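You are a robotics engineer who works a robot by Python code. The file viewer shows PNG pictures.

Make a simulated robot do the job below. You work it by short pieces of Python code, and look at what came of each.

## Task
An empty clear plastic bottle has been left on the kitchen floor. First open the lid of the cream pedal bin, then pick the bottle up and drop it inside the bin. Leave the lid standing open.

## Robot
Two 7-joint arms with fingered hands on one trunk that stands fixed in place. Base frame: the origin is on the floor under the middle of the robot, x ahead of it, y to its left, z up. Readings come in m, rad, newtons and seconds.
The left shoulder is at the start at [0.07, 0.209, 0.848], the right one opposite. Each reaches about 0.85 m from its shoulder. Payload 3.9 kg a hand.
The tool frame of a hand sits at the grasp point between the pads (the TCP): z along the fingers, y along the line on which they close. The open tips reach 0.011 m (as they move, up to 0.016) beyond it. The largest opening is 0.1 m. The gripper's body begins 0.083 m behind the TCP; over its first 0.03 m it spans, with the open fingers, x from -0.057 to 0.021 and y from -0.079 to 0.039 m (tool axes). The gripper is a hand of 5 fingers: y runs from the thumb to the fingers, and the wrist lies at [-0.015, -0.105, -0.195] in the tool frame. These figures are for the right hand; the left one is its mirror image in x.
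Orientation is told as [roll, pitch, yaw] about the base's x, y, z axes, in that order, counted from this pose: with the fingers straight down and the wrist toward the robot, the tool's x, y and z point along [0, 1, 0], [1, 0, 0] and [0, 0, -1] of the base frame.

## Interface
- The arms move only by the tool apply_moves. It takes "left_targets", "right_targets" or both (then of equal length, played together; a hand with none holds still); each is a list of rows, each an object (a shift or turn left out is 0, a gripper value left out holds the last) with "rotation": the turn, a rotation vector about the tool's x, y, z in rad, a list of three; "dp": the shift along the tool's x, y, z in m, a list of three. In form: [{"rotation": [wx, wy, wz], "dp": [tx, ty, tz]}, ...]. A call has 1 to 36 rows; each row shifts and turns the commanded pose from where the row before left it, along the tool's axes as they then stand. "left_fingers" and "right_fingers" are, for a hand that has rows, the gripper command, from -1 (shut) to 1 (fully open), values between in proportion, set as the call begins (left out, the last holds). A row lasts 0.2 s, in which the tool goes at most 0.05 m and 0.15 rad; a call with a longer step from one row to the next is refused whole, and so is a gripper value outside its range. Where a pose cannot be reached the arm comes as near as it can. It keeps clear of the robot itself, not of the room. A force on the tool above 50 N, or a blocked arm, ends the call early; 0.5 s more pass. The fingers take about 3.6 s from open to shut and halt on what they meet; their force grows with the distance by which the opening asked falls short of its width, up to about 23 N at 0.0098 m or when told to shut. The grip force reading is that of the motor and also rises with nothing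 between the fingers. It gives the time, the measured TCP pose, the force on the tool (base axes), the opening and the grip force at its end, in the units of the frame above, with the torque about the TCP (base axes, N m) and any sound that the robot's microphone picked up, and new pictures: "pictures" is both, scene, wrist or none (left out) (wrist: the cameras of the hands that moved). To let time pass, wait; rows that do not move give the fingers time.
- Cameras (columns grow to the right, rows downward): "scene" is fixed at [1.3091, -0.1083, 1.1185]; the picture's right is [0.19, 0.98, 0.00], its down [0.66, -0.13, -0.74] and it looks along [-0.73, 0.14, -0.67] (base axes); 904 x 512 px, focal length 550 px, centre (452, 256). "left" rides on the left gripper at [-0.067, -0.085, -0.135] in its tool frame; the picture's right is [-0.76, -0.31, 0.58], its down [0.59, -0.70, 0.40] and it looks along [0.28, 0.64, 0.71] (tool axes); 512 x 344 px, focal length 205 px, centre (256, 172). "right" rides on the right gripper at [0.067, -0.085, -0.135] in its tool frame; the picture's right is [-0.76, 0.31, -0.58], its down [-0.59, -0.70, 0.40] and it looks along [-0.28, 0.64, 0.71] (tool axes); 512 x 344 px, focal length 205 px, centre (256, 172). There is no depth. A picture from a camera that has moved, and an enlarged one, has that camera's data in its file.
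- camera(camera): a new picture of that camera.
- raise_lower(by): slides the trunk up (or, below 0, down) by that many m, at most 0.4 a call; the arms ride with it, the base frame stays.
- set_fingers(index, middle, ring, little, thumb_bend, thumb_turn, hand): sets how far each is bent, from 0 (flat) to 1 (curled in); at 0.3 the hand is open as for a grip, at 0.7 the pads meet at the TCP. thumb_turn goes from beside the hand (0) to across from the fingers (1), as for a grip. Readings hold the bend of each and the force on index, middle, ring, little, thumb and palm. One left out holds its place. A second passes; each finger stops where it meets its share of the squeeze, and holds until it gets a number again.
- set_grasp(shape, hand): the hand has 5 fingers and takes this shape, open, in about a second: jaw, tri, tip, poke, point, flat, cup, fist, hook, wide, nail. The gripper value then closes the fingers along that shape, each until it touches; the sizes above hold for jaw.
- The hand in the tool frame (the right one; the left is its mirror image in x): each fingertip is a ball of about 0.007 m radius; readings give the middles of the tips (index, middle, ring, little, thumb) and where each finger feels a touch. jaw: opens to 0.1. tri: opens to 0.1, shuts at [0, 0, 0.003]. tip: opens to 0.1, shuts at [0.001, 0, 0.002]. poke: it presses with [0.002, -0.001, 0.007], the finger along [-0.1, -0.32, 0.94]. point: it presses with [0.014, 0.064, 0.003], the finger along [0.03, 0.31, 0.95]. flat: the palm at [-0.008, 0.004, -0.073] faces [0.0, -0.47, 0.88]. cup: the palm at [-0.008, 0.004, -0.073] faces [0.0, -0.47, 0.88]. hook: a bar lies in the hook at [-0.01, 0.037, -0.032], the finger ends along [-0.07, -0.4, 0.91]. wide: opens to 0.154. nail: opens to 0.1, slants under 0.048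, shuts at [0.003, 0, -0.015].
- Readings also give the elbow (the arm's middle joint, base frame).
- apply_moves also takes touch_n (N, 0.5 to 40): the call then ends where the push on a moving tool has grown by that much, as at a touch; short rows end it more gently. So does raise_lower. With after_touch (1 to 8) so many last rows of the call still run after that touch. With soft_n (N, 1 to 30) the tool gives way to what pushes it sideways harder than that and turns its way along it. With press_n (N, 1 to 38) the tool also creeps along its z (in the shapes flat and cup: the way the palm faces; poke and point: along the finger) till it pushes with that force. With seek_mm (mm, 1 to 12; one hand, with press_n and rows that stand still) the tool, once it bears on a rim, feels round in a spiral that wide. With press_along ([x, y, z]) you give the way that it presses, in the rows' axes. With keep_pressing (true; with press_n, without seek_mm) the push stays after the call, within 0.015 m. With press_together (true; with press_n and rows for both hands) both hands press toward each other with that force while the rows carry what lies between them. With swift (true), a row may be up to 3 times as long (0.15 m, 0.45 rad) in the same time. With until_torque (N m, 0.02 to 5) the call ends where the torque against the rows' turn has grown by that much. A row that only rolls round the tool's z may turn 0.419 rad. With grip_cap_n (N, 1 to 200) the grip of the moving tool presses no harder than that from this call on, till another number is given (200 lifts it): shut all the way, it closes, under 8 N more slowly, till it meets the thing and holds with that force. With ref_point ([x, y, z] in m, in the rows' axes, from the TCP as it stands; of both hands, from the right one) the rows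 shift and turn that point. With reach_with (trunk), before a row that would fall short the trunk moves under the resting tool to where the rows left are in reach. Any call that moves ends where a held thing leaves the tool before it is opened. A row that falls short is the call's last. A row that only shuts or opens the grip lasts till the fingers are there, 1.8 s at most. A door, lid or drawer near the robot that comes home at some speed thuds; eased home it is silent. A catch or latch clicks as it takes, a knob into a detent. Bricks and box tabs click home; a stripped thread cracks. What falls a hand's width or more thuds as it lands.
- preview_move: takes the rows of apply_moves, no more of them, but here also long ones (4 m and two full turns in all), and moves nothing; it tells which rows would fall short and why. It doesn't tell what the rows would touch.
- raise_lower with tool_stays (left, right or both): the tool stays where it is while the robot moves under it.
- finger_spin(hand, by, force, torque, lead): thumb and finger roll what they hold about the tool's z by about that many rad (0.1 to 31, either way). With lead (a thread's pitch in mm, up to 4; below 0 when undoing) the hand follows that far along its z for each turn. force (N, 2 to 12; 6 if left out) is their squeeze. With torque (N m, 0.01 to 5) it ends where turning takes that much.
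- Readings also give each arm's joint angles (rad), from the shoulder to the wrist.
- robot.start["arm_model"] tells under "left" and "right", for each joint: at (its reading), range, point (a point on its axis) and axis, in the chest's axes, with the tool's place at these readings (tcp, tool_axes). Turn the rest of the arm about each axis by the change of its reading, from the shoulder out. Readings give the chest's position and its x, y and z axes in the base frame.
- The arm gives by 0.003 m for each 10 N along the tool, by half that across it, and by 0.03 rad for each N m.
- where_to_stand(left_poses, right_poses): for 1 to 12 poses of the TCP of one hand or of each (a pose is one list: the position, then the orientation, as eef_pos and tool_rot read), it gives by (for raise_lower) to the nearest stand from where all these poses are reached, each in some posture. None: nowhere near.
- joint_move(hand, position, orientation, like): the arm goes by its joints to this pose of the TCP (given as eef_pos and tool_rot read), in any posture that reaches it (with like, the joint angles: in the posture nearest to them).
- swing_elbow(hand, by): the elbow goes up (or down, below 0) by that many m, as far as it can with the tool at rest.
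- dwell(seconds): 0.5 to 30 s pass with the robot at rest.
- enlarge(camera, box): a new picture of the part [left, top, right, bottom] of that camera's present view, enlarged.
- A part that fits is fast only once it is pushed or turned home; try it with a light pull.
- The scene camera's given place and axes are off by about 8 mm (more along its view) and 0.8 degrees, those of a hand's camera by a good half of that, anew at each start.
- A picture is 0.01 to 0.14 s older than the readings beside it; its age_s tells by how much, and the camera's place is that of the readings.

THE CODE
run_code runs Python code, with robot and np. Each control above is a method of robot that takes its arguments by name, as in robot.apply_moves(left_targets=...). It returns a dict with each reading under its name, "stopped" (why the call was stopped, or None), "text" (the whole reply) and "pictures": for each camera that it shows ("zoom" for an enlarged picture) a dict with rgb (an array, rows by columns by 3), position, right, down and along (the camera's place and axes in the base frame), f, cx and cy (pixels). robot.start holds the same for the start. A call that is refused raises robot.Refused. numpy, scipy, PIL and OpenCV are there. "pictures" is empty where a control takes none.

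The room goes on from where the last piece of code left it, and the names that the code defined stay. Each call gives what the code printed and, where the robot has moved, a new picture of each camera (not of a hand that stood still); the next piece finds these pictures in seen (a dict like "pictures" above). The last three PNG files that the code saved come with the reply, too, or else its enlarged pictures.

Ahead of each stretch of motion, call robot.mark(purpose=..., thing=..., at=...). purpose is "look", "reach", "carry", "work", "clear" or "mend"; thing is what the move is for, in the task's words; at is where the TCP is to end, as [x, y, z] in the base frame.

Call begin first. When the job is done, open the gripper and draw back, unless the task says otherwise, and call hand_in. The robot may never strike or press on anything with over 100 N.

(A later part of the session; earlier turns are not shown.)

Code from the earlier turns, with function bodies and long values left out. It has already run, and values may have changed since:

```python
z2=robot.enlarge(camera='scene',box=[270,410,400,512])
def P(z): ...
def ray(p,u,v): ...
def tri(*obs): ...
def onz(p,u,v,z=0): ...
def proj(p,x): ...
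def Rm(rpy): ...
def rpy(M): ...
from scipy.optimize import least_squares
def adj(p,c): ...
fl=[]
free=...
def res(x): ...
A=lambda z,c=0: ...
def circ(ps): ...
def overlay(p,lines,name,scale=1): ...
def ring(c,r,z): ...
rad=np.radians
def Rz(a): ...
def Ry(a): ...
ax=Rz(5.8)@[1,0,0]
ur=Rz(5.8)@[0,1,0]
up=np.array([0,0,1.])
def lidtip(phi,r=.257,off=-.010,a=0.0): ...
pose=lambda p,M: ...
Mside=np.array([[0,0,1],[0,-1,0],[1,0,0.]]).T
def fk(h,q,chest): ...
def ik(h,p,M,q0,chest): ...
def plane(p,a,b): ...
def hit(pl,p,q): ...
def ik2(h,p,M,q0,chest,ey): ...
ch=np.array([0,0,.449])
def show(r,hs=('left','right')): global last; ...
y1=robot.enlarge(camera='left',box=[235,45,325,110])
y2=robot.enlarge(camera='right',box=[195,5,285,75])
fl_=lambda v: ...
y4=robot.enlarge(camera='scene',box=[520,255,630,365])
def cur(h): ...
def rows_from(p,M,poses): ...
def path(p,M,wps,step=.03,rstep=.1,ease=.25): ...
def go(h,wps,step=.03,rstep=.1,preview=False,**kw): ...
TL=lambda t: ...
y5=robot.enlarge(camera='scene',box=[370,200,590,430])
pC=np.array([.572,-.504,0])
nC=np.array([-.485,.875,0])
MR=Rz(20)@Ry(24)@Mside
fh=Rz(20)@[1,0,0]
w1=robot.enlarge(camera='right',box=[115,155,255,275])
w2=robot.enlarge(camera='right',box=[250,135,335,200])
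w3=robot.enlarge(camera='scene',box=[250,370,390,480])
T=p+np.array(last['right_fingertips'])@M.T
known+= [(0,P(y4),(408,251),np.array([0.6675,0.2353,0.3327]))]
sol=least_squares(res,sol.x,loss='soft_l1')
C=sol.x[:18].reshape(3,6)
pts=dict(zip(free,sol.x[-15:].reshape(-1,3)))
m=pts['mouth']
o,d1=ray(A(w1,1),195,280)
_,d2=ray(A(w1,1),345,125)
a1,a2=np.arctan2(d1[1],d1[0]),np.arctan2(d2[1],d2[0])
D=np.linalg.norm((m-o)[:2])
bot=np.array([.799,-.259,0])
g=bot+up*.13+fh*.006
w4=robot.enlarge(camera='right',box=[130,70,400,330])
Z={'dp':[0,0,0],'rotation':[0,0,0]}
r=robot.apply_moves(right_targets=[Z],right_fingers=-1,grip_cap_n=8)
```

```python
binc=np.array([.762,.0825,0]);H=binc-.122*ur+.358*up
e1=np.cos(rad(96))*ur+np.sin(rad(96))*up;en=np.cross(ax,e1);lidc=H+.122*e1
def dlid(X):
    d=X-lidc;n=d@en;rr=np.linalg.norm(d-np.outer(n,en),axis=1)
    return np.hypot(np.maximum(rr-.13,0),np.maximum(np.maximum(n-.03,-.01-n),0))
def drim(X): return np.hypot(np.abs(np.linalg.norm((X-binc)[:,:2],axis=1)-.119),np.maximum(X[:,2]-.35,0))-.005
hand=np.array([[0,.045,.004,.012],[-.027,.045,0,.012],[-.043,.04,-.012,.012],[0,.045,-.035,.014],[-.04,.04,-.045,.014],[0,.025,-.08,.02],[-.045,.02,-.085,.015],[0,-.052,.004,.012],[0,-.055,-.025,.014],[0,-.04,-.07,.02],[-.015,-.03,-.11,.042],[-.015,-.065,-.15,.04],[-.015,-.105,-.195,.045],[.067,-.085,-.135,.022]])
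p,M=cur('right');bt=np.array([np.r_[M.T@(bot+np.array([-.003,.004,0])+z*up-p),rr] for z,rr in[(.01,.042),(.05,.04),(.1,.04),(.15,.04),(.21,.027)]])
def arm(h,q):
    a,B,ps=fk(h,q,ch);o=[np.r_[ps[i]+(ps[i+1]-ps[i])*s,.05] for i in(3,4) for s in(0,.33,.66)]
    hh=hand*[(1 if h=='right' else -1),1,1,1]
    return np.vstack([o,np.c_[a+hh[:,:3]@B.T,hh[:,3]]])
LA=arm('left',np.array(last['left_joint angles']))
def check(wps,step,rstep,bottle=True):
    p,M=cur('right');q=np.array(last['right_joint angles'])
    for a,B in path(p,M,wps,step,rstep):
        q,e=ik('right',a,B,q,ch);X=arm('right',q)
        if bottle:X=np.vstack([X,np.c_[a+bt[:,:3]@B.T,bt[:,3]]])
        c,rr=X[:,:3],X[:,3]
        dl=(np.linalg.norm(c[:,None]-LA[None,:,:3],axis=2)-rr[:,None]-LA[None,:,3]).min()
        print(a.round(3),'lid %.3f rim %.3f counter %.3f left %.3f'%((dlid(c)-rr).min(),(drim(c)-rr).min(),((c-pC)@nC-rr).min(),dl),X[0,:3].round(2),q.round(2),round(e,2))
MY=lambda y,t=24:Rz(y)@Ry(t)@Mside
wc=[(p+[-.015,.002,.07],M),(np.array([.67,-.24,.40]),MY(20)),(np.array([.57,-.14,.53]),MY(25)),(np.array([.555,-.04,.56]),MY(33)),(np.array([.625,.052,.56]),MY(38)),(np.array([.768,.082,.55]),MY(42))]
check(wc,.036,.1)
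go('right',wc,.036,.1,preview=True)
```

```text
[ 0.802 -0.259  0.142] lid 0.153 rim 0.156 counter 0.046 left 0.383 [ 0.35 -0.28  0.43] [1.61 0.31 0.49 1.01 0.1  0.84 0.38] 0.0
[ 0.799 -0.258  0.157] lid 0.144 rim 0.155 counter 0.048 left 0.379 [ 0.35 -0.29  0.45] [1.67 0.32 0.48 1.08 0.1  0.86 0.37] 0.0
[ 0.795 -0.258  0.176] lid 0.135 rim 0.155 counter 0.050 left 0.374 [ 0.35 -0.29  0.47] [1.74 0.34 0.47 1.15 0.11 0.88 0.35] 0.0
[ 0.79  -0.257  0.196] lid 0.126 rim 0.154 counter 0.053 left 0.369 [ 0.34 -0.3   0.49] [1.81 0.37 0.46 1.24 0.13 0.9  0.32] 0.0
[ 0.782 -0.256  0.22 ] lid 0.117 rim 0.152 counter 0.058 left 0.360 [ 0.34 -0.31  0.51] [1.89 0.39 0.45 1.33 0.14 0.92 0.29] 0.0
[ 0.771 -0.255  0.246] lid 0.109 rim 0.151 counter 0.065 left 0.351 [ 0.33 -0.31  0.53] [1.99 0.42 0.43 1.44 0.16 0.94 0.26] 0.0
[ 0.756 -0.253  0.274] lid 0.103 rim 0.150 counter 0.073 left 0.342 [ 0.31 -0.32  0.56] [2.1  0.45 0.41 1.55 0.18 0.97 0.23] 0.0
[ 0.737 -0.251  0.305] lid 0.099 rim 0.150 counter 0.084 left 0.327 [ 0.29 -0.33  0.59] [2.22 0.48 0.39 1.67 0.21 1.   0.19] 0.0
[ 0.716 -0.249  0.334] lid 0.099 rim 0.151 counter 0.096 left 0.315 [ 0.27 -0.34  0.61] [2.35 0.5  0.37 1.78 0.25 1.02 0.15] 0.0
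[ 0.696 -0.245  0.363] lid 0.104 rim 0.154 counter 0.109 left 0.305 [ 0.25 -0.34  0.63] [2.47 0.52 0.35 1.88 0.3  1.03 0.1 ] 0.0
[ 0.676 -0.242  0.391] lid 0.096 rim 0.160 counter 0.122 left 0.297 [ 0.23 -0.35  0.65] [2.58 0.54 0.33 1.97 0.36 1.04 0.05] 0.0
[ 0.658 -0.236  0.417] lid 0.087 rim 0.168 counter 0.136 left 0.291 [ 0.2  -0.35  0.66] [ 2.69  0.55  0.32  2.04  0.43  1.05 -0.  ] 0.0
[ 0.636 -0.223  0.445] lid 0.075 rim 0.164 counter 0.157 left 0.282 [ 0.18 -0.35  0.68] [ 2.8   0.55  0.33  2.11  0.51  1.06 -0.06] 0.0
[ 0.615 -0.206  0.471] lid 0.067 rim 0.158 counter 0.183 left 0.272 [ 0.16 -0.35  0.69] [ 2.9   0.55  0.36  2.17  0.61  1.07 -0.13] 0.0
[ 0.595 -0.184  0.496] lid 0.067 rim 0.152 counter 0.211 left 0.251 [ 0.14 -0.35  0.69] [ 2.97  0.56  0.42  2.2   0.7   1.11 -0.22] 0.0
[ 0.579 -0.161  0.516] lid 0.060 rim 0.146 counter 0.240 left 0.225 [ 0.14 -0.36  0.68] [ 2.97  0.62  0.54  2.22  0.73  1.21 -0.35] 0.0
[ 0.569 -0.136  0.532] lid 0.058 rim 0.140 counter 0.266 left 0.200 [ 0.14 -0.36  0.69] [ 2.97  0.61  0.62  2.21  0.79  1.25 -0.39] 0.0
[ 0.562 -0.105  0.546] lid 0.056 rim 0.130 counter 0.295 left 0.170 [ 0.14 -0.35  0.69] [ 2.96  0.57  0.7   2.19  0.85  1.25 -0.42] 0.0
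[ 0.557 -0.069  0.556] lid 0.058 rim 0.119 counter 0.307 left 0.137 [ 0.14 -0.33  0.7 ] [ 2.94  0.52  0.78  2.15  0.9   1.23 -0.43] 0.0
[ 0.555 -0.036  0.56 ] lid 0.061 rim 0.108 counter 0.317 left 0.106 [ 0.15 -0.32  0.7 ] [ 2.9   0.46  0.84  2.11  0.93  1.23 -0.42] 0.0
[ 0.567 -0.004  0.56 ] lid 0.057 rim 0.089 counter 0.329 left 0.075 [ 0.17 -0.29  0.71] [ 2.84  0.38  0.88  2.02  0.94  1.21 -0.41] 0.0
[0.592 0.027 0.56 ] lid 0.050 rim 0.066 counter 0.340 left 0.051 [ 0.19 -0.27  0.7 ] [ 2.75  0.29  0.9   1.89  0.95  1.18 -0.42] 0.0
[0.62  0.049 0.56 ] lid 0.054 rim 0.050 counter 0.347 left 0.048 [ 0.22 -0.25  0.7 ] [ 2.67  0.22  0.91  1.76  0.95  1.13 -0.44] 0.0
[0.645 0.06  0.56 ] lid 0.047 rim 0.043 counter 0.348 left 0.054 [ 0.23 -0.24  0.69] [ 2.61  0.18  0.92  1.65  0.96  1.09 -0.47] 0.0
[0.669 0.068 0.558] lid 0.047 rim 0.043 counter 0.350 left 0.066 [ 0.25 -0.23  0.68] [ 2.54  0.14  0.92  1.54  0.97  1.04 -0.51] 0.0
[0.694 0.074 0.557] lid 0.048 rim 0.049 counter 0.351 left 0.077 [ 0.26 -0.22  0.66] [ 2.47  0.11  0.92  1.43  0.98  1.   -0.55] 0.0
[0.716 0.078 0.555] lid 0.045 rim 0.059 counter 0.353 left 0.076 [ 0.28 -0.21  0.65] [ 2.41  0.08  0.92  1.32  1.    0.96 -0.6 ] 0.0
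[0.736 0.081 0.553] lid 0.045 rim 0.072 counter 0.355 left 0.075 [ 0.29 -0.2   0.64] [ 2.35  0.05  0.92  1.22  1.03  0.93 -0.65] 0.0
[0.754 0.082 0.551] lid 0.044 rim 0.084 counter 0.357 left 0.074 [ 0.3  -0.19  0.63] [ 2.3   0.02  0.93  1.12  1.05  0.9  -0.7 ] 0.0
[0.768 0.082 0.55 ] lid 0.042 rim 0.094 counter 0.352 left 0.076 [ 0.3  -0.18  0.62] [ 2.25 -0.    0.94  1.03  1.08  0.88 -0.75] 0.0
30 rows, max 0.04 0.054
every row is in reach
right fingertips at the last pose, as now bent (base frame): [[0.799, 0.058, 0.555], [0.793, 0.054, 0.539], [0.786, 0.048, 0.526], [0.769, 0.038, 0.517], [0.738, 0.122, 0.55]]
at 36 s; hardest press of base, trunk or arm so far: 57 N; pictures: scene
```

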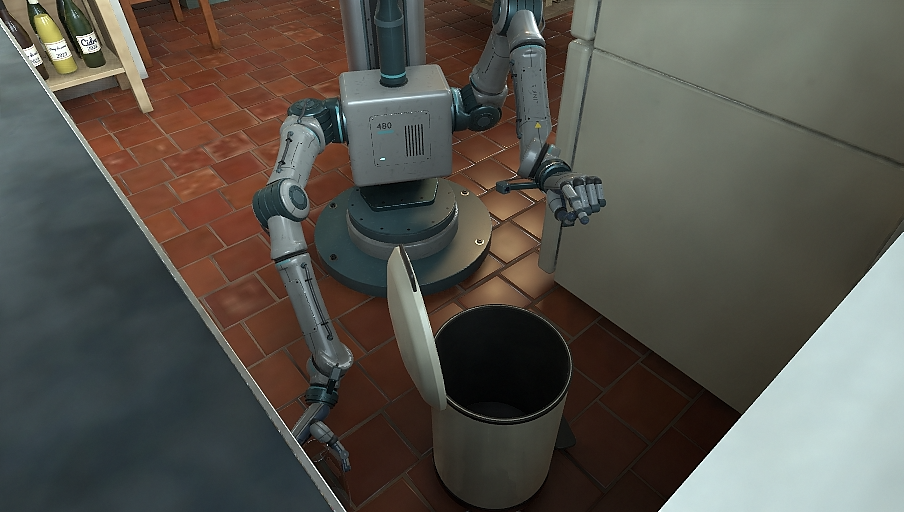

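```python
robot.mark(purpose='carry',thing='empty clear plastic bottle',at=[.768,.092,.43])
r=go('right',wc[:2],.034,.1)
w5=robot.enlarge(camera='scene',box=[220,240,420,420])
```

```text
11 rows, max 0.034 0.0
stopped None t 38.2 chest [-0.0004, 0.0011, 0.4481]
right {'eef_pos': [0.6694, -0.2391, 0.4017], 'tool_rot': [1.148, 0.0, -1.221], 'ft_force': [-0.7, -0.3, -0.6], 'torque': [0.02, 0.01, -0.02], 'finger_gap': 0.0793, 'grasp_force': 7.7, 'shape': 'jaw', 'bend': [0.43, 0.45, 0.46, 0.51, 0.4, 0.99], 'finger forces': [8.1, 1.5, 0.8, 0.0, 10.2, 0.1], 'fingertips': [[0.0062, 0.0406, 0.0041], [-0.011, 0.0376, 0.0043], [-0.0272, 0.0378, 0.001], [-0.043, 0.0338, -0.0123], [-0.0004, -0.0499, 0.0035]], 'touch': [[0.0074, 0.031, -0.0224], [-0.0106, 0.0317, 0.0034], [-0.0268, 0.0318, 0.0007], None, [-0.001, -0.0435, 0.0042]], 'joint angles': [2.623, 0.541, 0.332, 1.993, 0.391, 1.042, 0.023], 'elbow': [0.2175, -0.3494, 0.6546]}
right joints allow a turn about the tool's z of [4.189, -4.887]
trunk travel left (down, up) [-0.09, 0.75]
hardest press of base, trunk or arm so far 57 N
stops so far 1
at 38 s; hardest press of base, trunk or arm so far: 57 N; pictures: scene, right, 066_zoom.png
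```

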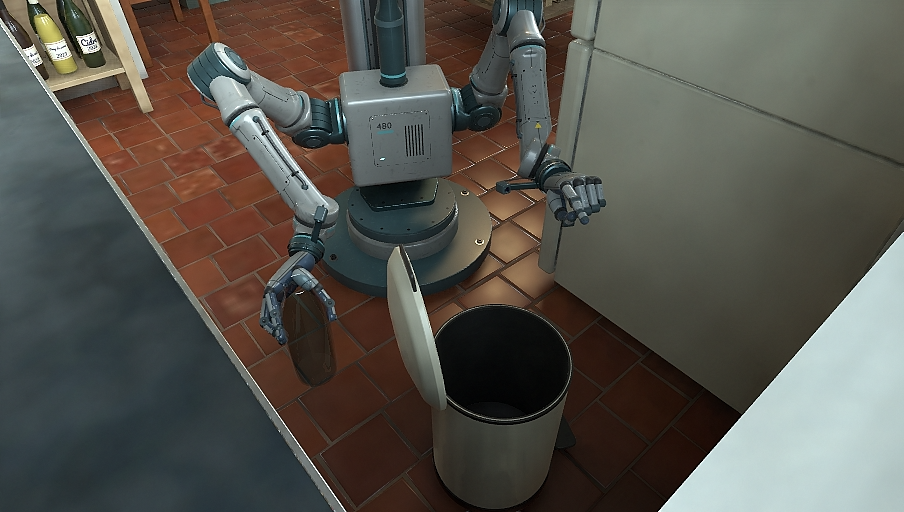

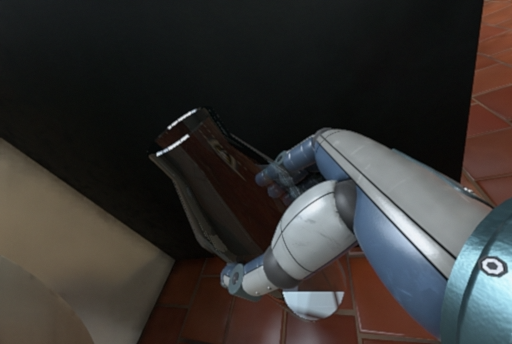

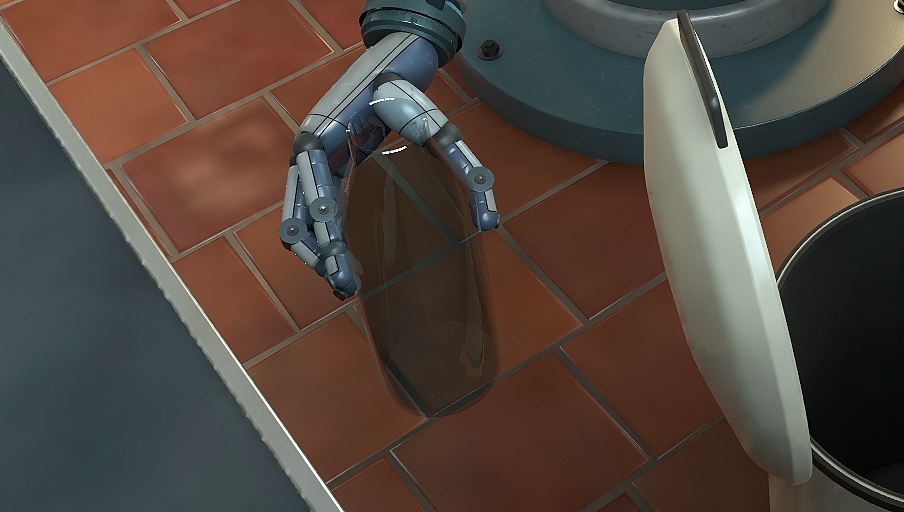

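```python
wd=[(np.array([.572,-.14,.525]),MY(25)),(np.array([.555,-.04,.555]),MY(34)),(np.array([.625,.052,.56]),MY(42)),(np.array([.735,.087,.55]),MY(48)),(np.array([.768,.092,.50]),MY(48)),(np.array([.768,.092,.425]),MY(48))]
check(wd,.032,.1)
go('right',wd,.032,.1,preview=True)
```

```text
[ 0.661 -0.236  0.412] lid 0.088 rim 0.166 counter 0.135 left 0.291 [ 0.21 -0.35  0.66] [2.67 0.55 0.33 2.03 0.42 1.05 0.  ] 0.0
[ 0.65  -0.231  0.425] lid 0.082 rim 0.166 counter 0.144 left 0.286 [ 0.2  -0.35  0.67] [ 2.72  0.55  0.33  2.06  0.45  1.05 -0.02] 0.0
[ 0.638 -0.223  0.44 ] lid 0.076 rim 0.164 counter 0.157 left 0.281 [ 0.18 -0.35  0.67] [ 2.79  0.55  0.33  2.11  0.5   1.06 -0.06] 0.0
[ 0.624 -0.213  0.457] lid 0.070 rim 0.161 counter 0.172 left 0.275 [ 0.17 -0.35  0.68] [ 2.85  0.55  0.35  2.15  0.56  1.07 -0.1 ] 0.0
[ 0.609 -0.2    0.475] lid 0.067 rim 0.156 counter 0.191 left 0.268 [ 0.15 -0.35  0.69] [ 2.92  0.54  0.37  2.18  0.63  1.08 -0.14] 0.0
[ 0.594 -0.183  0.494] lid 0.066 rim 0.151 counter 0.213 left 0.250 [ 0.14 -0.35  0.69] [ 2.97  0.55  0.42  2.21  0.7   1.11 -0.21] 0.0
[ 0.581 -0.162  0.511] lid 0.059 rim 0.145 counter 0.238 left 0.227 [ 0.14 -0.36  0.69] [ 2.97  0.6   0.52  2.22  0.73  1.19 -0.31] 0.0
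[ 0.572 -0.14   0.525] lid 0.056 rim 0.138 counter 0.261 left 0.204 [ 0.14 -0.36  0.69] [ 2.97  0.6   0.6   2.22  0.78  1.23 -0.36] 0.0
[ 0.565 -0.113  0.537] lid 0.055 rim 0.129 counter 0.287 left 0.177 [ 0.14 -0.35  0.69] [ 2.97  0.56  0.66  2.2   0.83  1.23 -0.38] 0.0
[ 0.559 -0.081  0.547] lid 0.057 rim 0.119 counter 0.306 left 0.147 [ 0.14 -0.34  0.7 ] [ 2.95  0.53  0.73  2.18  0.88  1.22 -0.4 ] 0.0
[ 0.555 -0.049  0.554] lid 0.059 rim 0.110 counter 0.313 left 0.118 [ 0.15 -0.32  0.7 ] [ 2.92  0.49  0.79  2.14  0.92  1.2  -0.4 ] 0.0
[ 0.559 -0.021  0.557] lid 0.060 rim 0.098 counter 0.321 left 0.091 [ 0.16 -0.31  0.71] [ 2.88  0.43  0.84  2.09  0.93  1.18 -0.4 ] 0.0
[0.576 0.008 0.558] lid 0.051 rim 0.078 counter 0.328 left 0.065 [ 0.18 -0.29  0.71] [ 2.81  0.37  0.87  1.99  0.94  1.14 -0.4 ] 0.0
[0.601 0.034 0.56 ] lid 0.049 rim 0.059 counter 0.334 left 0.049 [ 0.2  -0.27  0.7 ] [ 2.73  0.3   0.9   1.87  0.94  1.09 -0.42] 0.0
[0.626 0.053 0.56 ] lid 0.049 rim 0.047 counter 0.337 left 0.049 [ 0.22 -0.26  0.69] [ 2.65  0.25  0.91  1.75  0.95  1.03 -0.45] 0.0
[0.655 0.066 0.559] lid 0.045 rim 0.042 counter 0.336 left 0.059 [ 0.24 -0.25  0.68] [ 2.57  0.21  0.91  1.63  0.96  0.96 -0.49] 0.0
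[0.689 0.076 0.557] lid 0.043 rim 0.047 counter 0.336 left 0.078 [ 0.26 -0.23  0.66] [ 2.48  0.17  0.92  1.48  0.99  0.88 -0.56] 0.0
[0.72  0.084 0.553] lid 0.043 rim 0.061 counter 0.338 left 0.081 [ 0.28 -0.22  0.65] [ 2.38  0.13  0.93  1.32  1.03  0.82 -0.63] 0.0
[0.745 0.089 0.544] lid 0.044 rim 0.072 counter 0.343 left 0.078 [ 0.3  -0.21  0.63] [ 2.31  0.08  0.93  1.2   1.06  0.78 -0.68] 0.0
[0.764 0.091 0.518] lid 0.042 rim 0.071 counter 0.345 left 0.069 [ 0.31 -0.2   0.61] [ 2.23  0.04  0.92  1.12  1.02  0.74 -0.65] 0.0
[0.768 0.092 0.493] lid 0.040 rim 0.065 counter 0.344 left 0.061 [ 0.32 -0.2   0.6 ] [ 2.19  0.04  0.9   1.13  0.95  0.73 -0.57] 0.0
[0.768 0.092 0.471] lid 0.037 rim 0.062 counter 0.341 left 0.057 [ 0.32 -0.2   0.6 ] [ 2.17  0.04  0.88  1.16  0.88  0.72 -0.49] 0.0
[0.768 0.092 0.453] lid 0.036 rim 0.062 counter 0.340 left 0.057 [ 0.32 -0.2   0.59] [ 2.15  0.04  0.87  1.18  0.82  0.72 -0.43] 0.0
[0.768 0.092 0.437] lid 0.034 rim 0.062 counter 0.338 left 0.059 [ 0.33 -0.2   0.58] [ 2.13  0.04  0.86  1.19  0.76  0.73 -0.38] 0.0
[0.768 0.092 0.425] lid 0.033 rim 0.056 counter 0.337 left 0.062 [ 0.33 -0.2   0.58] [ 2.11  0.04  0.85  1.2   0.72  0.73 -0.34] 0.0
25 rows, max 0.036 0.053
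every row is in reach
right fingertips at the last pose, as now bent (base frame): [[0.803, 0.07, 0.429], [0.797, 0.066, 0.414], [0.79, 0.059, 0.4], [0.775, 0.048, 0.391], [0.735, 0.128, 0.424]]
at 38 s; hardest press of base, trunk or arm so far: 57 N; pictures: scene
```

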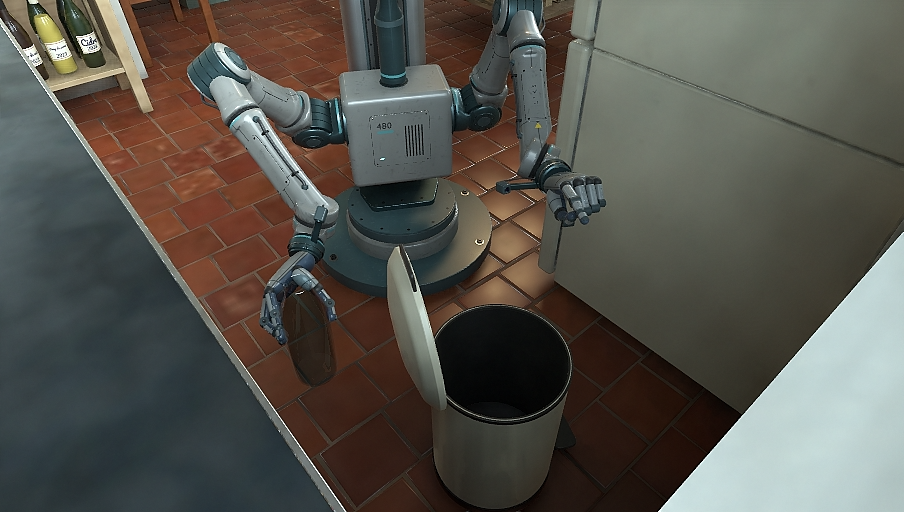

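```python
wd[3]=(np.array([.725,.092,.552]),MY(47))
wd[2]=(np.array([.62,.054,.563]),MY(41))
robot.mark(purpose='carry',thing='empty clear plastic bottle',at=[.764,.096,.41])
r=go('right',wd[:4],.03,.1)
w6=robot.enlarge(camera='scene',box=[350,150,630,430])
```

```text
21 rows, max 0.033 0.051
stopped None t 42.8 chest [-0.0004, 0.0011, 0.4476]
right {'eef_pos': [0.7246, 0.0922, 0.5514], 'tool_rot': [1.152, 0.0, -0.748], 'ft_force': [-0.2, -0.5, -1.3], 'torque': [0.0, -0.01, 0.02], 'finger_gap': 0.0675, 'grasp_force': 8.0, 'shape': 'jaw', 'bend': [0.43, 0.45, 0.46, 0.51, 0.4, 0.99], 'finger forces': [9.1, 1.7, 1.0, 0.1, 12.2, 0.0], 'fingertips': [[0.0062, 0.0406, 0.0041], [-0.011, 0.0376, 0.0043], [-0.0263, 0.0383, -0.0004], [-0.043, 0.0338, -0.0123], [-0.0004, -0.0499, 0.0035]], 'touch': [[0.008, 0.032, -0.0218], [-0.0114, 0.0323, 0.0046], [-0.0265, 0.0323, 0.0012], None, [0.0006, -0.0431, 0.0028]], 'joint angles': [2.224, 0.168, 1.15, 1.272, 0.836, 0.99, -0.766], 'elbow': [0.3097, -0.23, 0.6131]}
right joints allow a turn about the tool's z of [1.047, -1.396]
trunk travel left (down, up) [-0.09, 0.75]
hardest press of base, trunk or arm so far 57 N
stops so far 1
at 43 s; hardest press of base, trunk or arm so far: 57 N; pictures: scene, right, 071_zoom.png
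```

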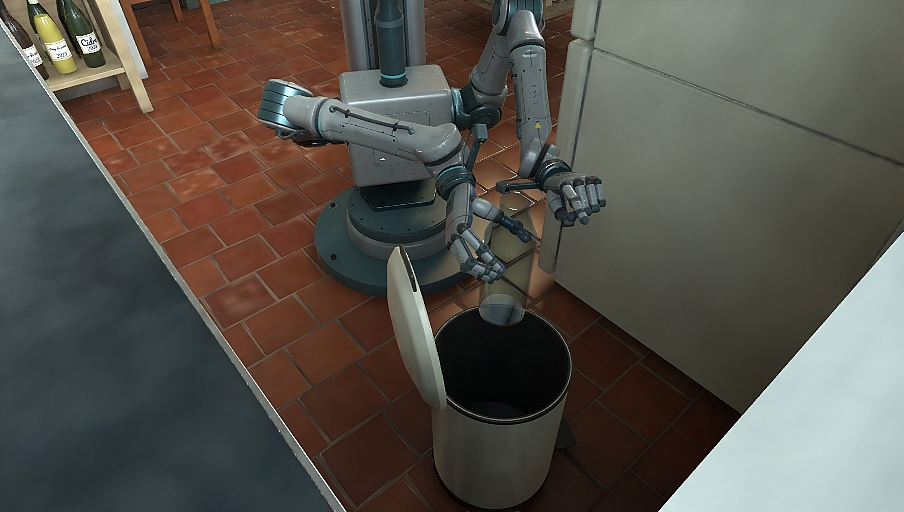

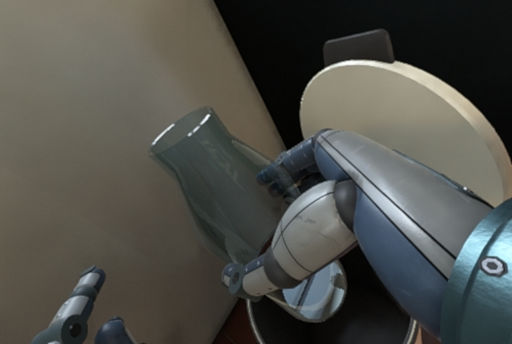

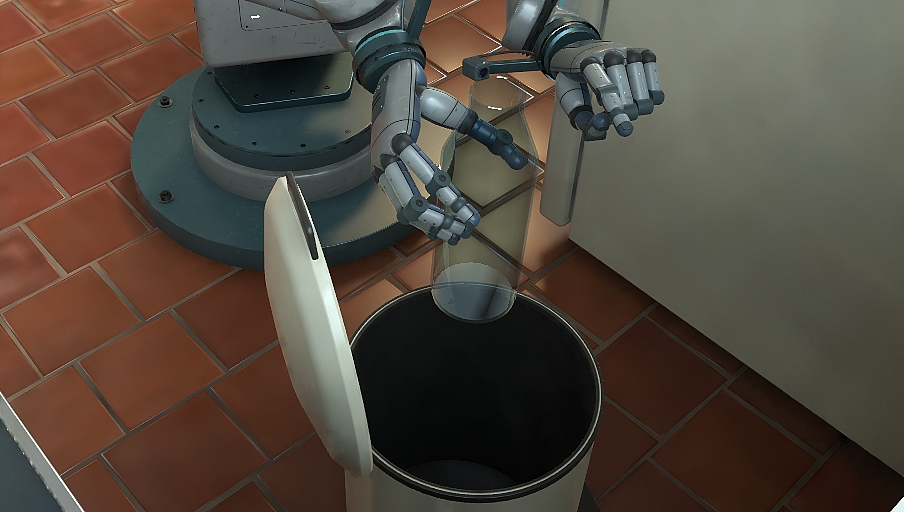

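```python
we=[(np.array([.76,.094,.49]),MY(47)),(np.array([.764,.094,.40]),MY(47))]
check(we,.022,.1)
robot.mark(purpose='carry',thing='empty clear plastic bottle',at=fl_(we[-1][0]))
r=go('right',we,.022,.1)
```

```text
[0.731 0.093 0.543] lid 0.050 rim 0.061 counter 0.317 left 0.076 [ 0.31 -0.23  0.61] [ 2.2   0.16  1.14  1.26  0.82  0.97 -0.75] 0.0
[0.742 0.093 0.529] lid 0.048 rim 0.060 counter 0.319 left 0.068 [ 0.32 -0.22  0.6 ] [ 2.16  0.15  1.14  1.22  0.81  0.95 -0.74] 0.0
[0.754 0.094 0.511] lid 0.046 rim 0.060 counter 0.320 left 0.059 [ 0.32 -0.22  0.59] [ 2.12  0.13  1.12  1.18  0.78  0.92 -0.71] 0.0
[0.76  0.094 0.491] lid 0.043 rim 0.058 counter 0.320 left 0.053 [ 0.33 -0.22  0.58] [ 2.09  0.12  1.11  1.18  0.74  0.9  -0.67] 0.0
[0.762 0.094 0.471] lid 0.041 rim 0.057 counter 0.318 left 0.050 [ 0.33 -0.22  0.57] [ 2.06  0.12  1.09  1.19  0.69  0.89 -0.62] 0.0
[0.763 0.094 0.45 ] lid 0.039 rim 0.058 counter 0.316 left 0.051 [ 0.34 -0.22  0.56] [ 2.03  0.12  1.08  1.2   0.63  0.89 -0.56] 0.0
[0.764 0.094 0.428] lid 0.036 rim 0.058 counter 0.314 left 0.055 [ 0.34 -0.22  0.56] [ 2.    0.12  1.06  1.21  0.57  0.88 -0.5 ] 0.0
[0.764 0.094 0.41 ] lid 0.034 rim 0.043 counter 0.313 left 0.061 [ 0.34 -0.22  0.55] [ 1.97  0.12  1.05  1.22  0.53  0.88 -0.46] 0.0
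[0.764 0.094 0.4  ] lid 0.033 rim 0.034 counter 0.313 left 0.065 [ 0.34 -0.22  0.54] [ 1.95  0.11  1.05  1.22  0.5   0.88 -0.43] 0.0
9 rows, max 0.022 0.001
stopped None t 44.9 chest [-0.0004, 0.0011, 0.4476]
right {'eef_pos': [0.7649, 0.095, 0.3995], 'tool_rot': [1.153, -0.002, -0.75], 'ft_force': [0.2, -0.5, -1.3], 'torque': [-0.04, -0.02, 0.04], 'finger_gap': 0.0795, 'grasp_force': 8.1, 'shape': 'jaw', 'bend': [0.43, 0.45, 0.46, 0.51, 0.4, 0.99], 'finger forces': [9.7, 1.2, 0.6, 0.1, 11.4, 0.0], 'fingertips': [[0.0062, 0.0406, 0.0041], [-0.011, 0.0376, 0.0043], [-0.0274, 0.0373, 0.0016], [-0.043, 0.0338, -0.0123], [-0.0004, -0.0499, 0.0035]], 'touch': [[0.0077, 0.0295, -0.0233], [-0.0103, 0.0318, 0.0044], [-0.0267, 0.0318, 0.0009], None, [0.0006, -0.0437, 0.0042]], 'joint angles': [1.965, 0.105, 1.03, 1.216, 0.511, 0.874, -0.421], 'elbow': [0.3431, -0.2116, 0.5462]}
right joints allow a turn about the tool's z of [1.222, -2.269]
trunk travel left (down, up) [-0.09, 0.75]
hardest press of base, trunk or arm so far 57 N
stops so far 1
at 45 s; hardest press of base, trunk or arm so far: 57 N; pictures: scene, right
```

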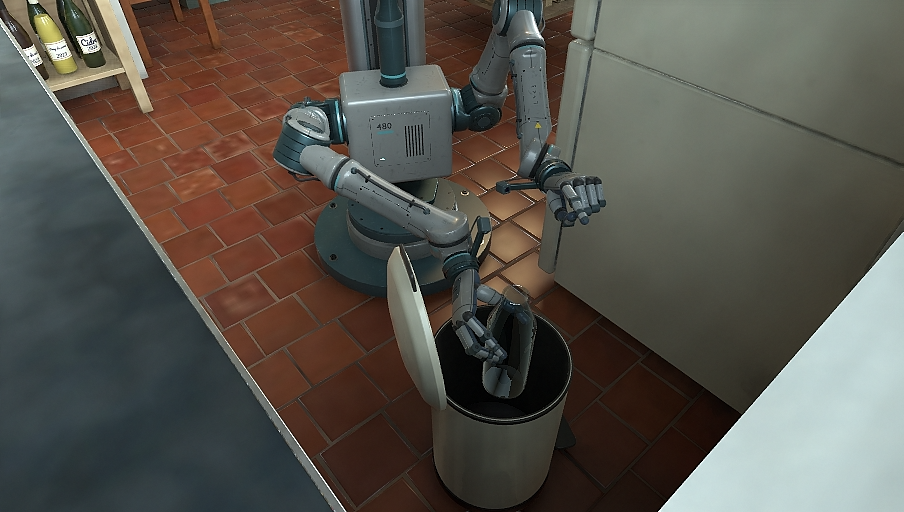

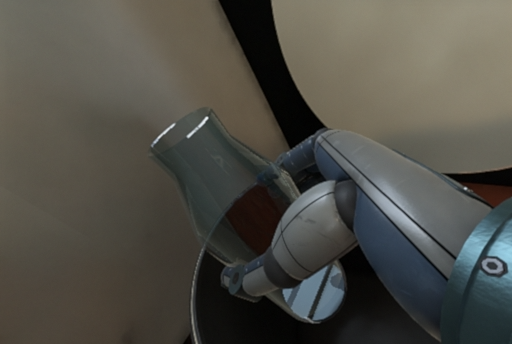

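```python
robot.mark(purpose='clear',thing='empty clear plastic bottle',at=fl_(cur('right')[0]))
r=robot.apply_moves(right_targets=[Z],right_fingers=1);show(r,['right'])
wf=[(np.array([.74,.088,.46]),MY(46)),(np.array([.62,.045,.53]),MY(38)),(np.array([.55,-.03,.54]),MY(32))]
hand[:5,1]+=.014;hand[7:9,1]-=.007
check(wf,.03,.1,bottle=False)
```

```text
stopped None t 46.1 chest [-0.0004, 0.0011, 0.4476]
right {'eef_pos': [0.7651, 0.0944, 0.4002], 'tool_rot': [1.153, 0.0, -0.75], 'ft_force': [0.5, -0.6, 1.1], 'mean force': [-0.06, 0.0, -0.8], 'torque': [0.06, 0.0, 0.0], 'finger_gap': 0.0993, 'grasp_force': 0.0, 'shape': 'jaw', 'bend': [0.3, 0.3, 0.31, 0.3, 0.31, 0.98], 'finger forces': [0.1, 0.1, 0.0, 0.1, 0.1, 0.0], 'fingertips': [[0.0066, 0.0553, 0.0006], [-0.0109, 0.0567, 0.0042], [-0.0278, 0.0571, -0.0005], [-0.0428, 0.0542, -0.0207], [-0.0004, -0.0573, 0.0031]], 'joint angles': [1.967, 0.106, 1.03, 1.216, 0.515, 0.874, -0.422], 'elbow': [0.3431, -0.2116, 0.5462]}
right joints allow a turn about the tool's z of [1.222, -2.269]
trunk travel left (down, up) [-0.09, 0.75]
heard thud
hardest press of base, trunk or arm so far 57 N
stops so far 1
[0.762 0.094 0.413] lid 0.034 rim 0.044 counter 0.314 left 0.060 [ 0.34 -0.22  0.55] [ 1.99  0.11  1.04  1.23  0.54  0.88 -0.44] 0.0
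[0.756 0.092 0.431] lid 0.035 rim 0.059 counter 0.313 left 0.053 [ 0.34 -0.22  0.56] [ 2.03  0.13  1.04  1.26  0.57  0.9  -0.48] 0.0
[0.745 0.089 0.452] lid 0.036 rim 0.076 counter 0.311 left 0.050 [ 0.33 -0.23  0.58] [ 2.08  0.15  1.05  1.31  0.61  0.94 -0.51] 0.0
[0.729 0.085 0.472] lid 0.035 rim 0.090 counter 0.308 left 0.053 [ 0.32 -0.24  0.59] [ 2.15  0.18  1.06  1.38  0.63  0.99 -0.52] 0.0
[0.707 0.079 0.49 ] lid 0.034 rim 0.098 counter 0.305 left 0.060 [ 0.31 -0.25  0.61] [ 2.22  0.22  1.06  1.48  0.65  1.06 -0.52] 0.0
[0.68  0.07  0.506] lid 0.030 rim 0.107 counter 0.303 left 0.060 [ 0.29 -0.26  0.63] [ 2.3   0.25  1.06  1.59  0.66  1.14 -0.52] 0.0
[0.653 0.061 0.519] lid 0.025 rim 0.118 counter 0.302 left 0.042 [ 0.28 -0.27  0.64] [ 2.38  0.29  1.06  1.69  0.67  1.22 -0.51] 0.0
[0.628 0.049 0.528] lid 0.028 rim 0.131 counter 0.301 left 0.036 [ 0.26 -0.28  0.66] [ 2.45  0.32  1.06  1.79  0.69  1.3  -0.5 ] 0.0
[0.606 0.035 0.533] lid 0.030 rim 0.144 counter 0.299 left 0.037 [ 0.25 -0.29  0.67] [ 2.51  0.36  1.06  1.88  0.7   1.35 -0.49] 0.0
[0.586 0.016 0.537] lid 0.030 rim 0.161 counter 0.293 left 0.048 [ 0.23 -0.3   0.67] [ 2.58  0.42  1.05  1.97  0.7   1.4  -0.49] 0.0
[ 0.569 -0.004  0.539] lid 0.039 rim 0.176 counter 0.287 left 0.065 [ 0.21 -0.32  0.68] [ 2.63  0.47  1.04  2.05  0.71  1.44 -0.49] 0.0
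[ 0.557 -0.019  0.54 ] lid 0.051 rim 0.188 counter 0.281 left 0.080 [ 0.2  -0.33  0.68] [ 2.67  0.52  1.02  2.1   0.71  1.47 -0.5 ] 0.0
[ 0.55 -0.03  0.54] lid 0.060 rim 0.196 counter 0.278 left 0.091 [ 0.2  -0.34  0.68] [ 2.69  0.55  1.01  2.14  0.71  1.48 -0.5 ] 0.0
at 46 s; hardest press of base, trunk or arm so far: 57 N; pictures: scene, right
```

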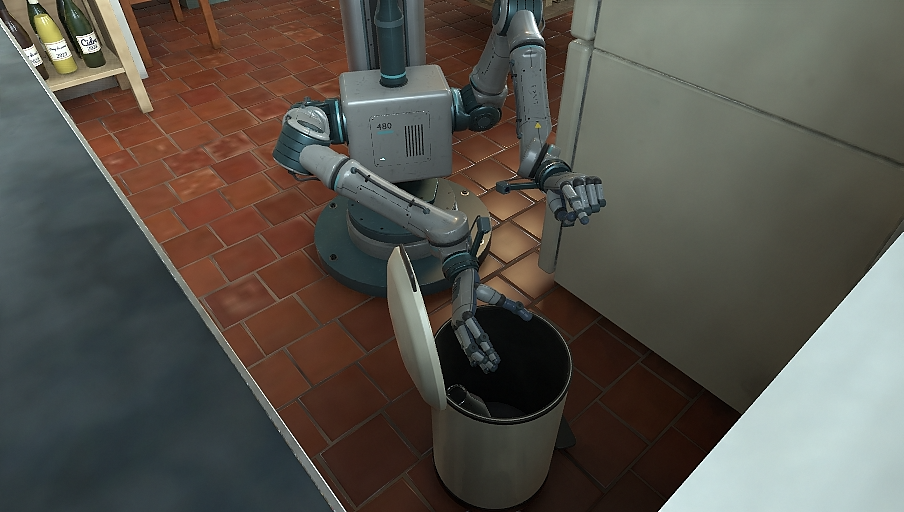

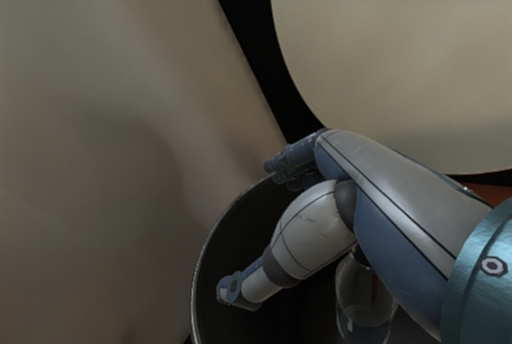

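```python
wf1=[(np.array([.735,.094,.53]),MY(46)),(np.array([.62,.06,.68]),MY(38))]
check(wf1,.032,.1,bottle=False);print()
wf2=[(np.array([.71,.094,.435]),MY(45)),(np.array([.60,.065,.45]),MY(36)),(np.array([.54,.01,.46]),MY(30))]
check(wf2,.032,.1,bottle=False)
go('right',wf1,.032,.1,preview=True)
```

```text
[0.764 0.094 0.413] lid 0.035 rim 0.045 counter 0.315 left 0.060 [ 0.34 -0.21  0.55] [ 1.98  0.11  1.04  1.22  0.55  0.87 -0.45] 0.0
[0.761 0.094 0.433] lid 0.037 rim 0.062 counter 0.316 left 0.053 [ 0.34 -0.22  0.56] [ 2.02  0.11  1.05  1.22  0.59  0.88 -0.5 ] 0.0
[0.756 0.094 0.458] lid 0.040 rim 0.085 counter 0.317 left 0.048 [ 0.33 -0.22  0.57] [ 2.06  0.12  1.07  1.23  0.65  0.9  -0.55] 0.0
[0.749 0.094 0.488] lid 0.044 rim 0.109 counter 0.318 left 0.049 [ 0.32 -0.22  0.59] [ 2.11  0.13  1.09  1.24  0.71  0.93 -0.62] 0.0
[0.74  0.094 0.516] lid 0.048 rim 0.133 counter 0.320 left 0.058 [ 0.32 -0.22  0.6 ] [ 2.16  0.14  1.11  1.25  0.77  0.96 -0.68] 0.0
[0.73  0.094 0.542] lid 0.051 rim 0.156 counter 0.322 left 0.071 [ 0.31 -0.22  0.61] [ 2.21  0.15  1.13  1.26  0.82  0.99 -0.73] 0.0
[0.717 0.091 0.568] lid 0.053 rim 0.177 counter 0.324 left 0.063 [ 0.3  -0.23  0.62] [ 2.27  0.16  1.14  1.27  0.86  1.04 -0.78] 0.0
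[0.702 0.087 0.593] lid 0.053 rim 0.198 counter 0.326 left 0.058 [ 0.29 -0.23  0.64] [ 2.32  0.17  1.16  1.3   0.9   1.09 -0.81] 0.0
[0.684 0.082 0.617] lid 0.054 rim 0.218 counter 0.328 left 0.060 [ 0.28 -0.24  0.65] [ 2.39  0.19  1.17  1.34  0.93  1.15 -0.84] 0.0
[0.663 0.075 0.64 ] lid 0.066 rim 0.239 counter 0.331 left 0.072 [ 0.26 -0.24  0.66] [ 2.45  0.21  1.18  1.37  0.95  1.22 -0.87] 0.0
[0.645 0.069 0.658] lid 0.078 rim 0.257 counter 0.333 left 0.087 [ 0.25 -0.25  0.67] [ 2.51  0.22  1.18  1.4   0.98  1.28 -0.89] 0.0
[0.63  0.063 0.672] lid 0.088 rim 0.271 counter 0.336 left 0.101 [ 0.24 -0.25  0.68] [ 2.56  0.23  1.19  1.42  0.99  1.32 -0.91] 0.0
[0.62 0.06 0.68] lid 0.097 rim 0.281 counter 0.337 left 0.111 [ 0.23 -0.25  0.69] [ 2.59  0.24  1.19  1.44  1.    1.35 -0.92] 0.0

[0.754 0.094 0.41 ] lid 0.035 rim 0.039 counter 0.312 left 0.059 [ 0.34 -0.22  0.56] [ 2.    0.12  1.03  1.27  0.52  0.91 -0.42] 0.0
[0.735 0.094 0.424] lid 0.039 rim 0.048 counter 0.310 left 0.050 [ 0.33 -0.23  0.57] [ 2.06  0.15  1.03  1.37  0.52  0.97 -0.42] 0.0
[0.707 0.094 0.436] lid 0.043 rim 0.055 counter 0.308 left 0.033 [ 0.32 -0.23  0.59] [ 2.13  0.17  1.03  1.49  0.52  1.06 -0.4 ] 0.0
[0.677 0.09  0.441] lid 0.043 rim 0.049 counter 0.309 left 0.023 [ 0.31 -0.24  0.61] [ 2.21  0.19  1.02  1.62  0.5   1.17 -0.36] 0.0
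[0.646 0.082 0.445] lid 0.042 rim 0.043 counter 0.312 left 0.029 [ 0.3  -0.24  0.62] [ 2.28  0.2   1.02  1.74  0.5   1.29 -0.33] 0.0
[0.615 0.072 0.448] lid 0.047 rim 0.056 counter 0.315 left 0.046 [ 0.28 -0.25  0.64] [ 2.36  0.22  1.01  1.86  0.51  1.39 -0.3 ] 0.0
[0.589 0.059 0.452] lid 0.053 rim 0.074 counter 0.318 left 0.045 [ 0.27 -0.25  0.65] [ 2.42  0.23  1.02  1.95  0.53  1.48 -0.28] 0.0
[0.565 0.039 0.456] lid 0.052 rim 0.098 counter 0.315 left 0.057 [ 0.26 -0.26  0.66] [ 2.49  0.27  1.01  2.06  0.55  1.55 -0.27] 0.0
[0.549 0.022 0.458] lid 0.057 rim 0.118 counter 0.311 left 0.067 [ 0.24 -0.27  0.67] [ 2.53  0.31  1.01  2.13  0.56  1.59 -0.26] 0.0
[0.54 0.01 0.46] lid 0.063 rim 0.131 counter 0.308 left 0.076 [ 0.24 -0.28  0.67] [ 2.56  0.34  1.    2.17  0.57  1.61 -0.26] 0.0
13 rows, max 0.031 0.026
every row is in reach
right fingertips at the last pose, as now bent (base frame): [[0.655, 0.017, 0.686], [0.654, 0.014, 0.669], [0.645, 0.008, 0.655], [0.623, -0.006, 0.649], [0.586, 0.106, 0.679]]
at 48 s; hardest press of base, trunk or arm so far: 57 N; pictures: scene
```

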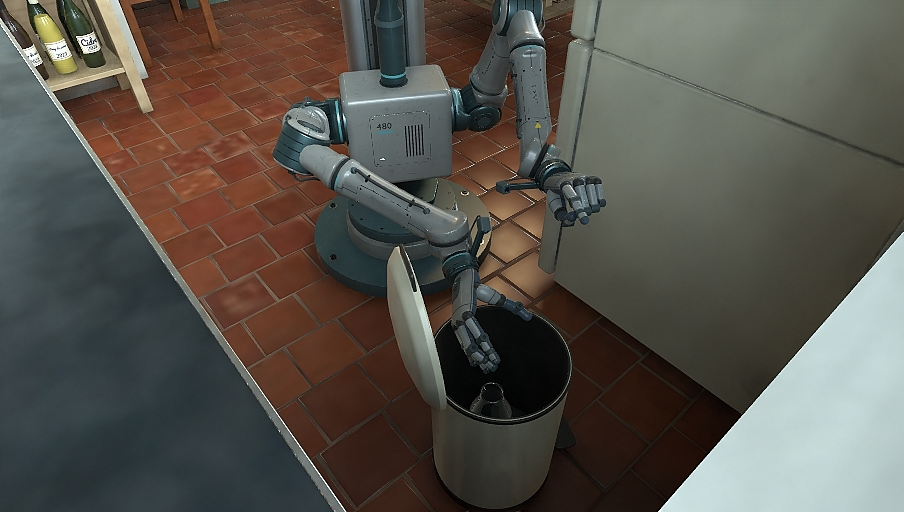

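```python
robot.mark(purpose='clear',thing='empty clear plastic bottle',at=fl_(wf1[-1][0]))
r=go('right',wf1,.032,.1)
w7=robot.enlarge(camera='scene',box=[360,230,620,512])
print('rim',circ([onz(A(y5),*q,.35) for q in[(480,241),(560,254),(630,303),(650,370),(620,445),(510,487),(420,466),(370,293),(415,255)]]))
```

```text
13 rows, max 0.031 0.026
stopped None t 50.6 chest [-0.0004, 0.0011, 0.4483]
right {'eef_pos': [0.6202, 0.0594, 0.6805], 'tool_rot': [1.154, -0.003, -0.909], 'ft_force': [-0.4, 0.4, -0.8], 'torque': [0.02, -0.02, 0.03], 'finger_gap': 0.1003, 'grasp_force': 0.1, 'shape': 'jaw', 'bend': [0.3, 0.3, 0.3, 0.29, 0.28, 0.98], 'finger forces': [0.0, 0.1, 0.0, 0.0, 0.1, 0.0], 'fingertips': [[0.0066, 0.0553, 0.0006], [-0.0109, 0.0567, 0.0042], [-0.0278, 0.0571, -0.0005], [-0.0428, 0.0542, -0.0207], [-0.0004, -0.0573, 0.0031]], 'joint angles': [2.588, 0.239, 1.19, 1.435, 1.004, 1.353, -0.923], 'elbow': [0.2313, -0.2471, 0.688]}
right joints allow a turn about the tool's z of [1.571, -3.84]
trunk travel left (down, up) [-0.09, 0.75]
hardest press of base, trunk or arm so far 57 N
stops so far 1
rim (array([0.7647, 0.0819, 0.1154]), np.float64(0.0021244977174774138))
at 51 s; hardest press of base, trunk or arm so far: 57 N; pictures: scene, right, 080_zoom.png
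```

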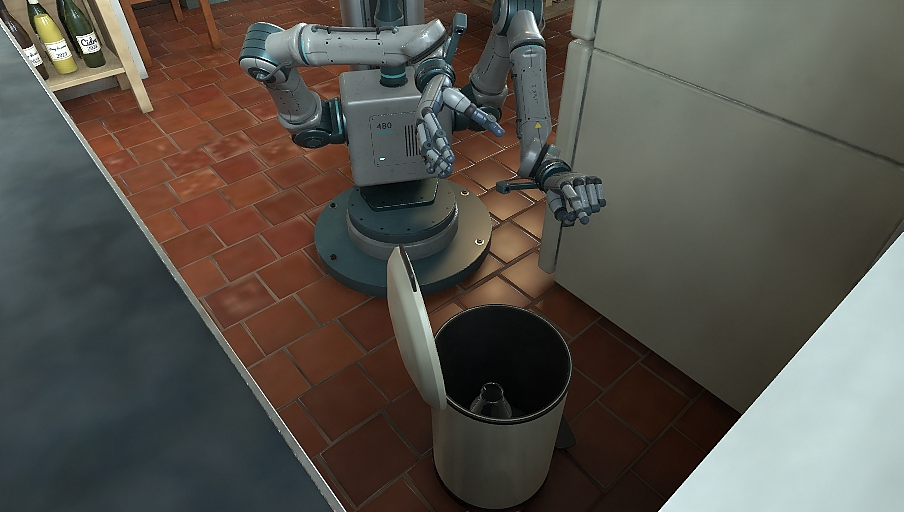

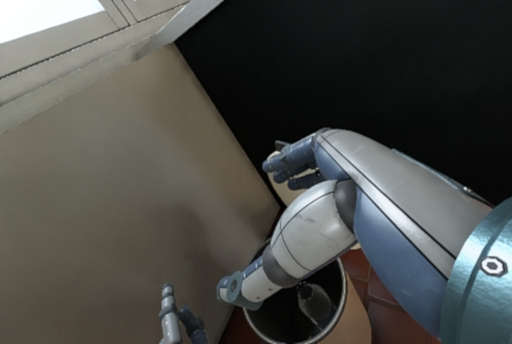

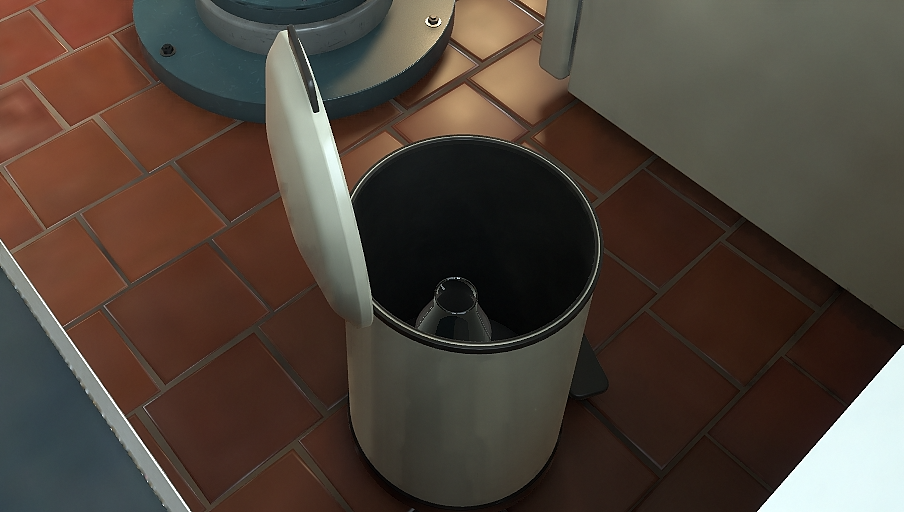

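```python
robot.mark(purpose='clear',thing='lid of the cream pedal bin',at=fl_(cur('left')[0]))
r=robot.set_grasp(shape='jaw',hand='left');show(r,['left'])
```

```text
stopped None t 51.5 chest [-0.0004, 0.0011, 0.4483]
left {'eef_pos': [0.693, 0.2205, 0.5392], 'tool_rot': [0.02, -1.084, 0.035], 'ft_force': [0.0, 0.9, -0.1], 'torque': [-0.03, 0.0, 0.01], 'finger_gap': 0.0994, 'grasp_force': 0.2, 'shape': 'jaw', 'bend': [0.3, 0.34, 0.34, 0.41, 0.3, 0.96], 'finger forces': [0.0, 0.1, 0.1, 0.0, 0.1, 0.0], 'fingertips': [[-0.0072, 0.0556, 0.0002], [0.0105, 0.0517, 0.0049], [0.0273, 0.0517, 0.0025], [0.0444, 0.0442, -0.0159], [-0.0026, -0.0524, 0.004]], 'joint angles': [2.838, 0.159, 0.047, 1.911, -0.22, 0.937, -0.449], 'elbow': [0.1823, 0.2557, 0.7111]}
trunk travel left (down, up) [-0.09, 0.75]
hardest press of base, trunk or arm so far 57 N
stops so far 1
at 51 s; hardest press of base, trunk or arm so far: 57 N; pictures: scene, left
```

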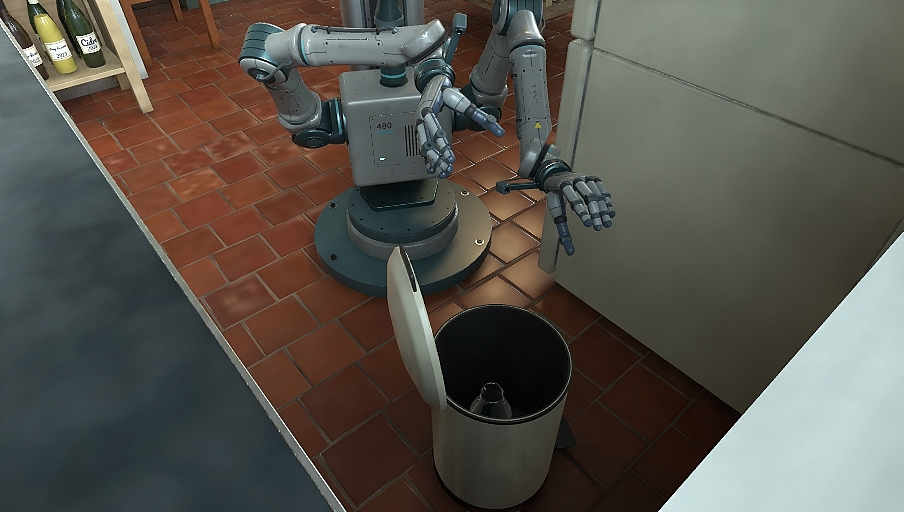

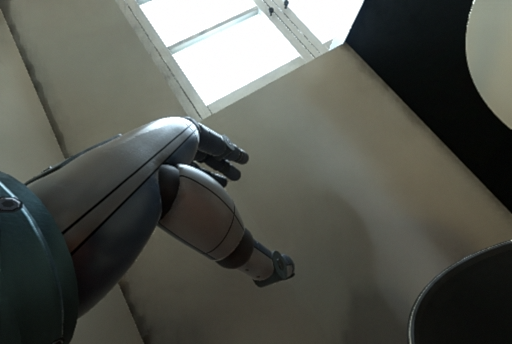

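Request:
hand_in()

```text
Handed in.
```

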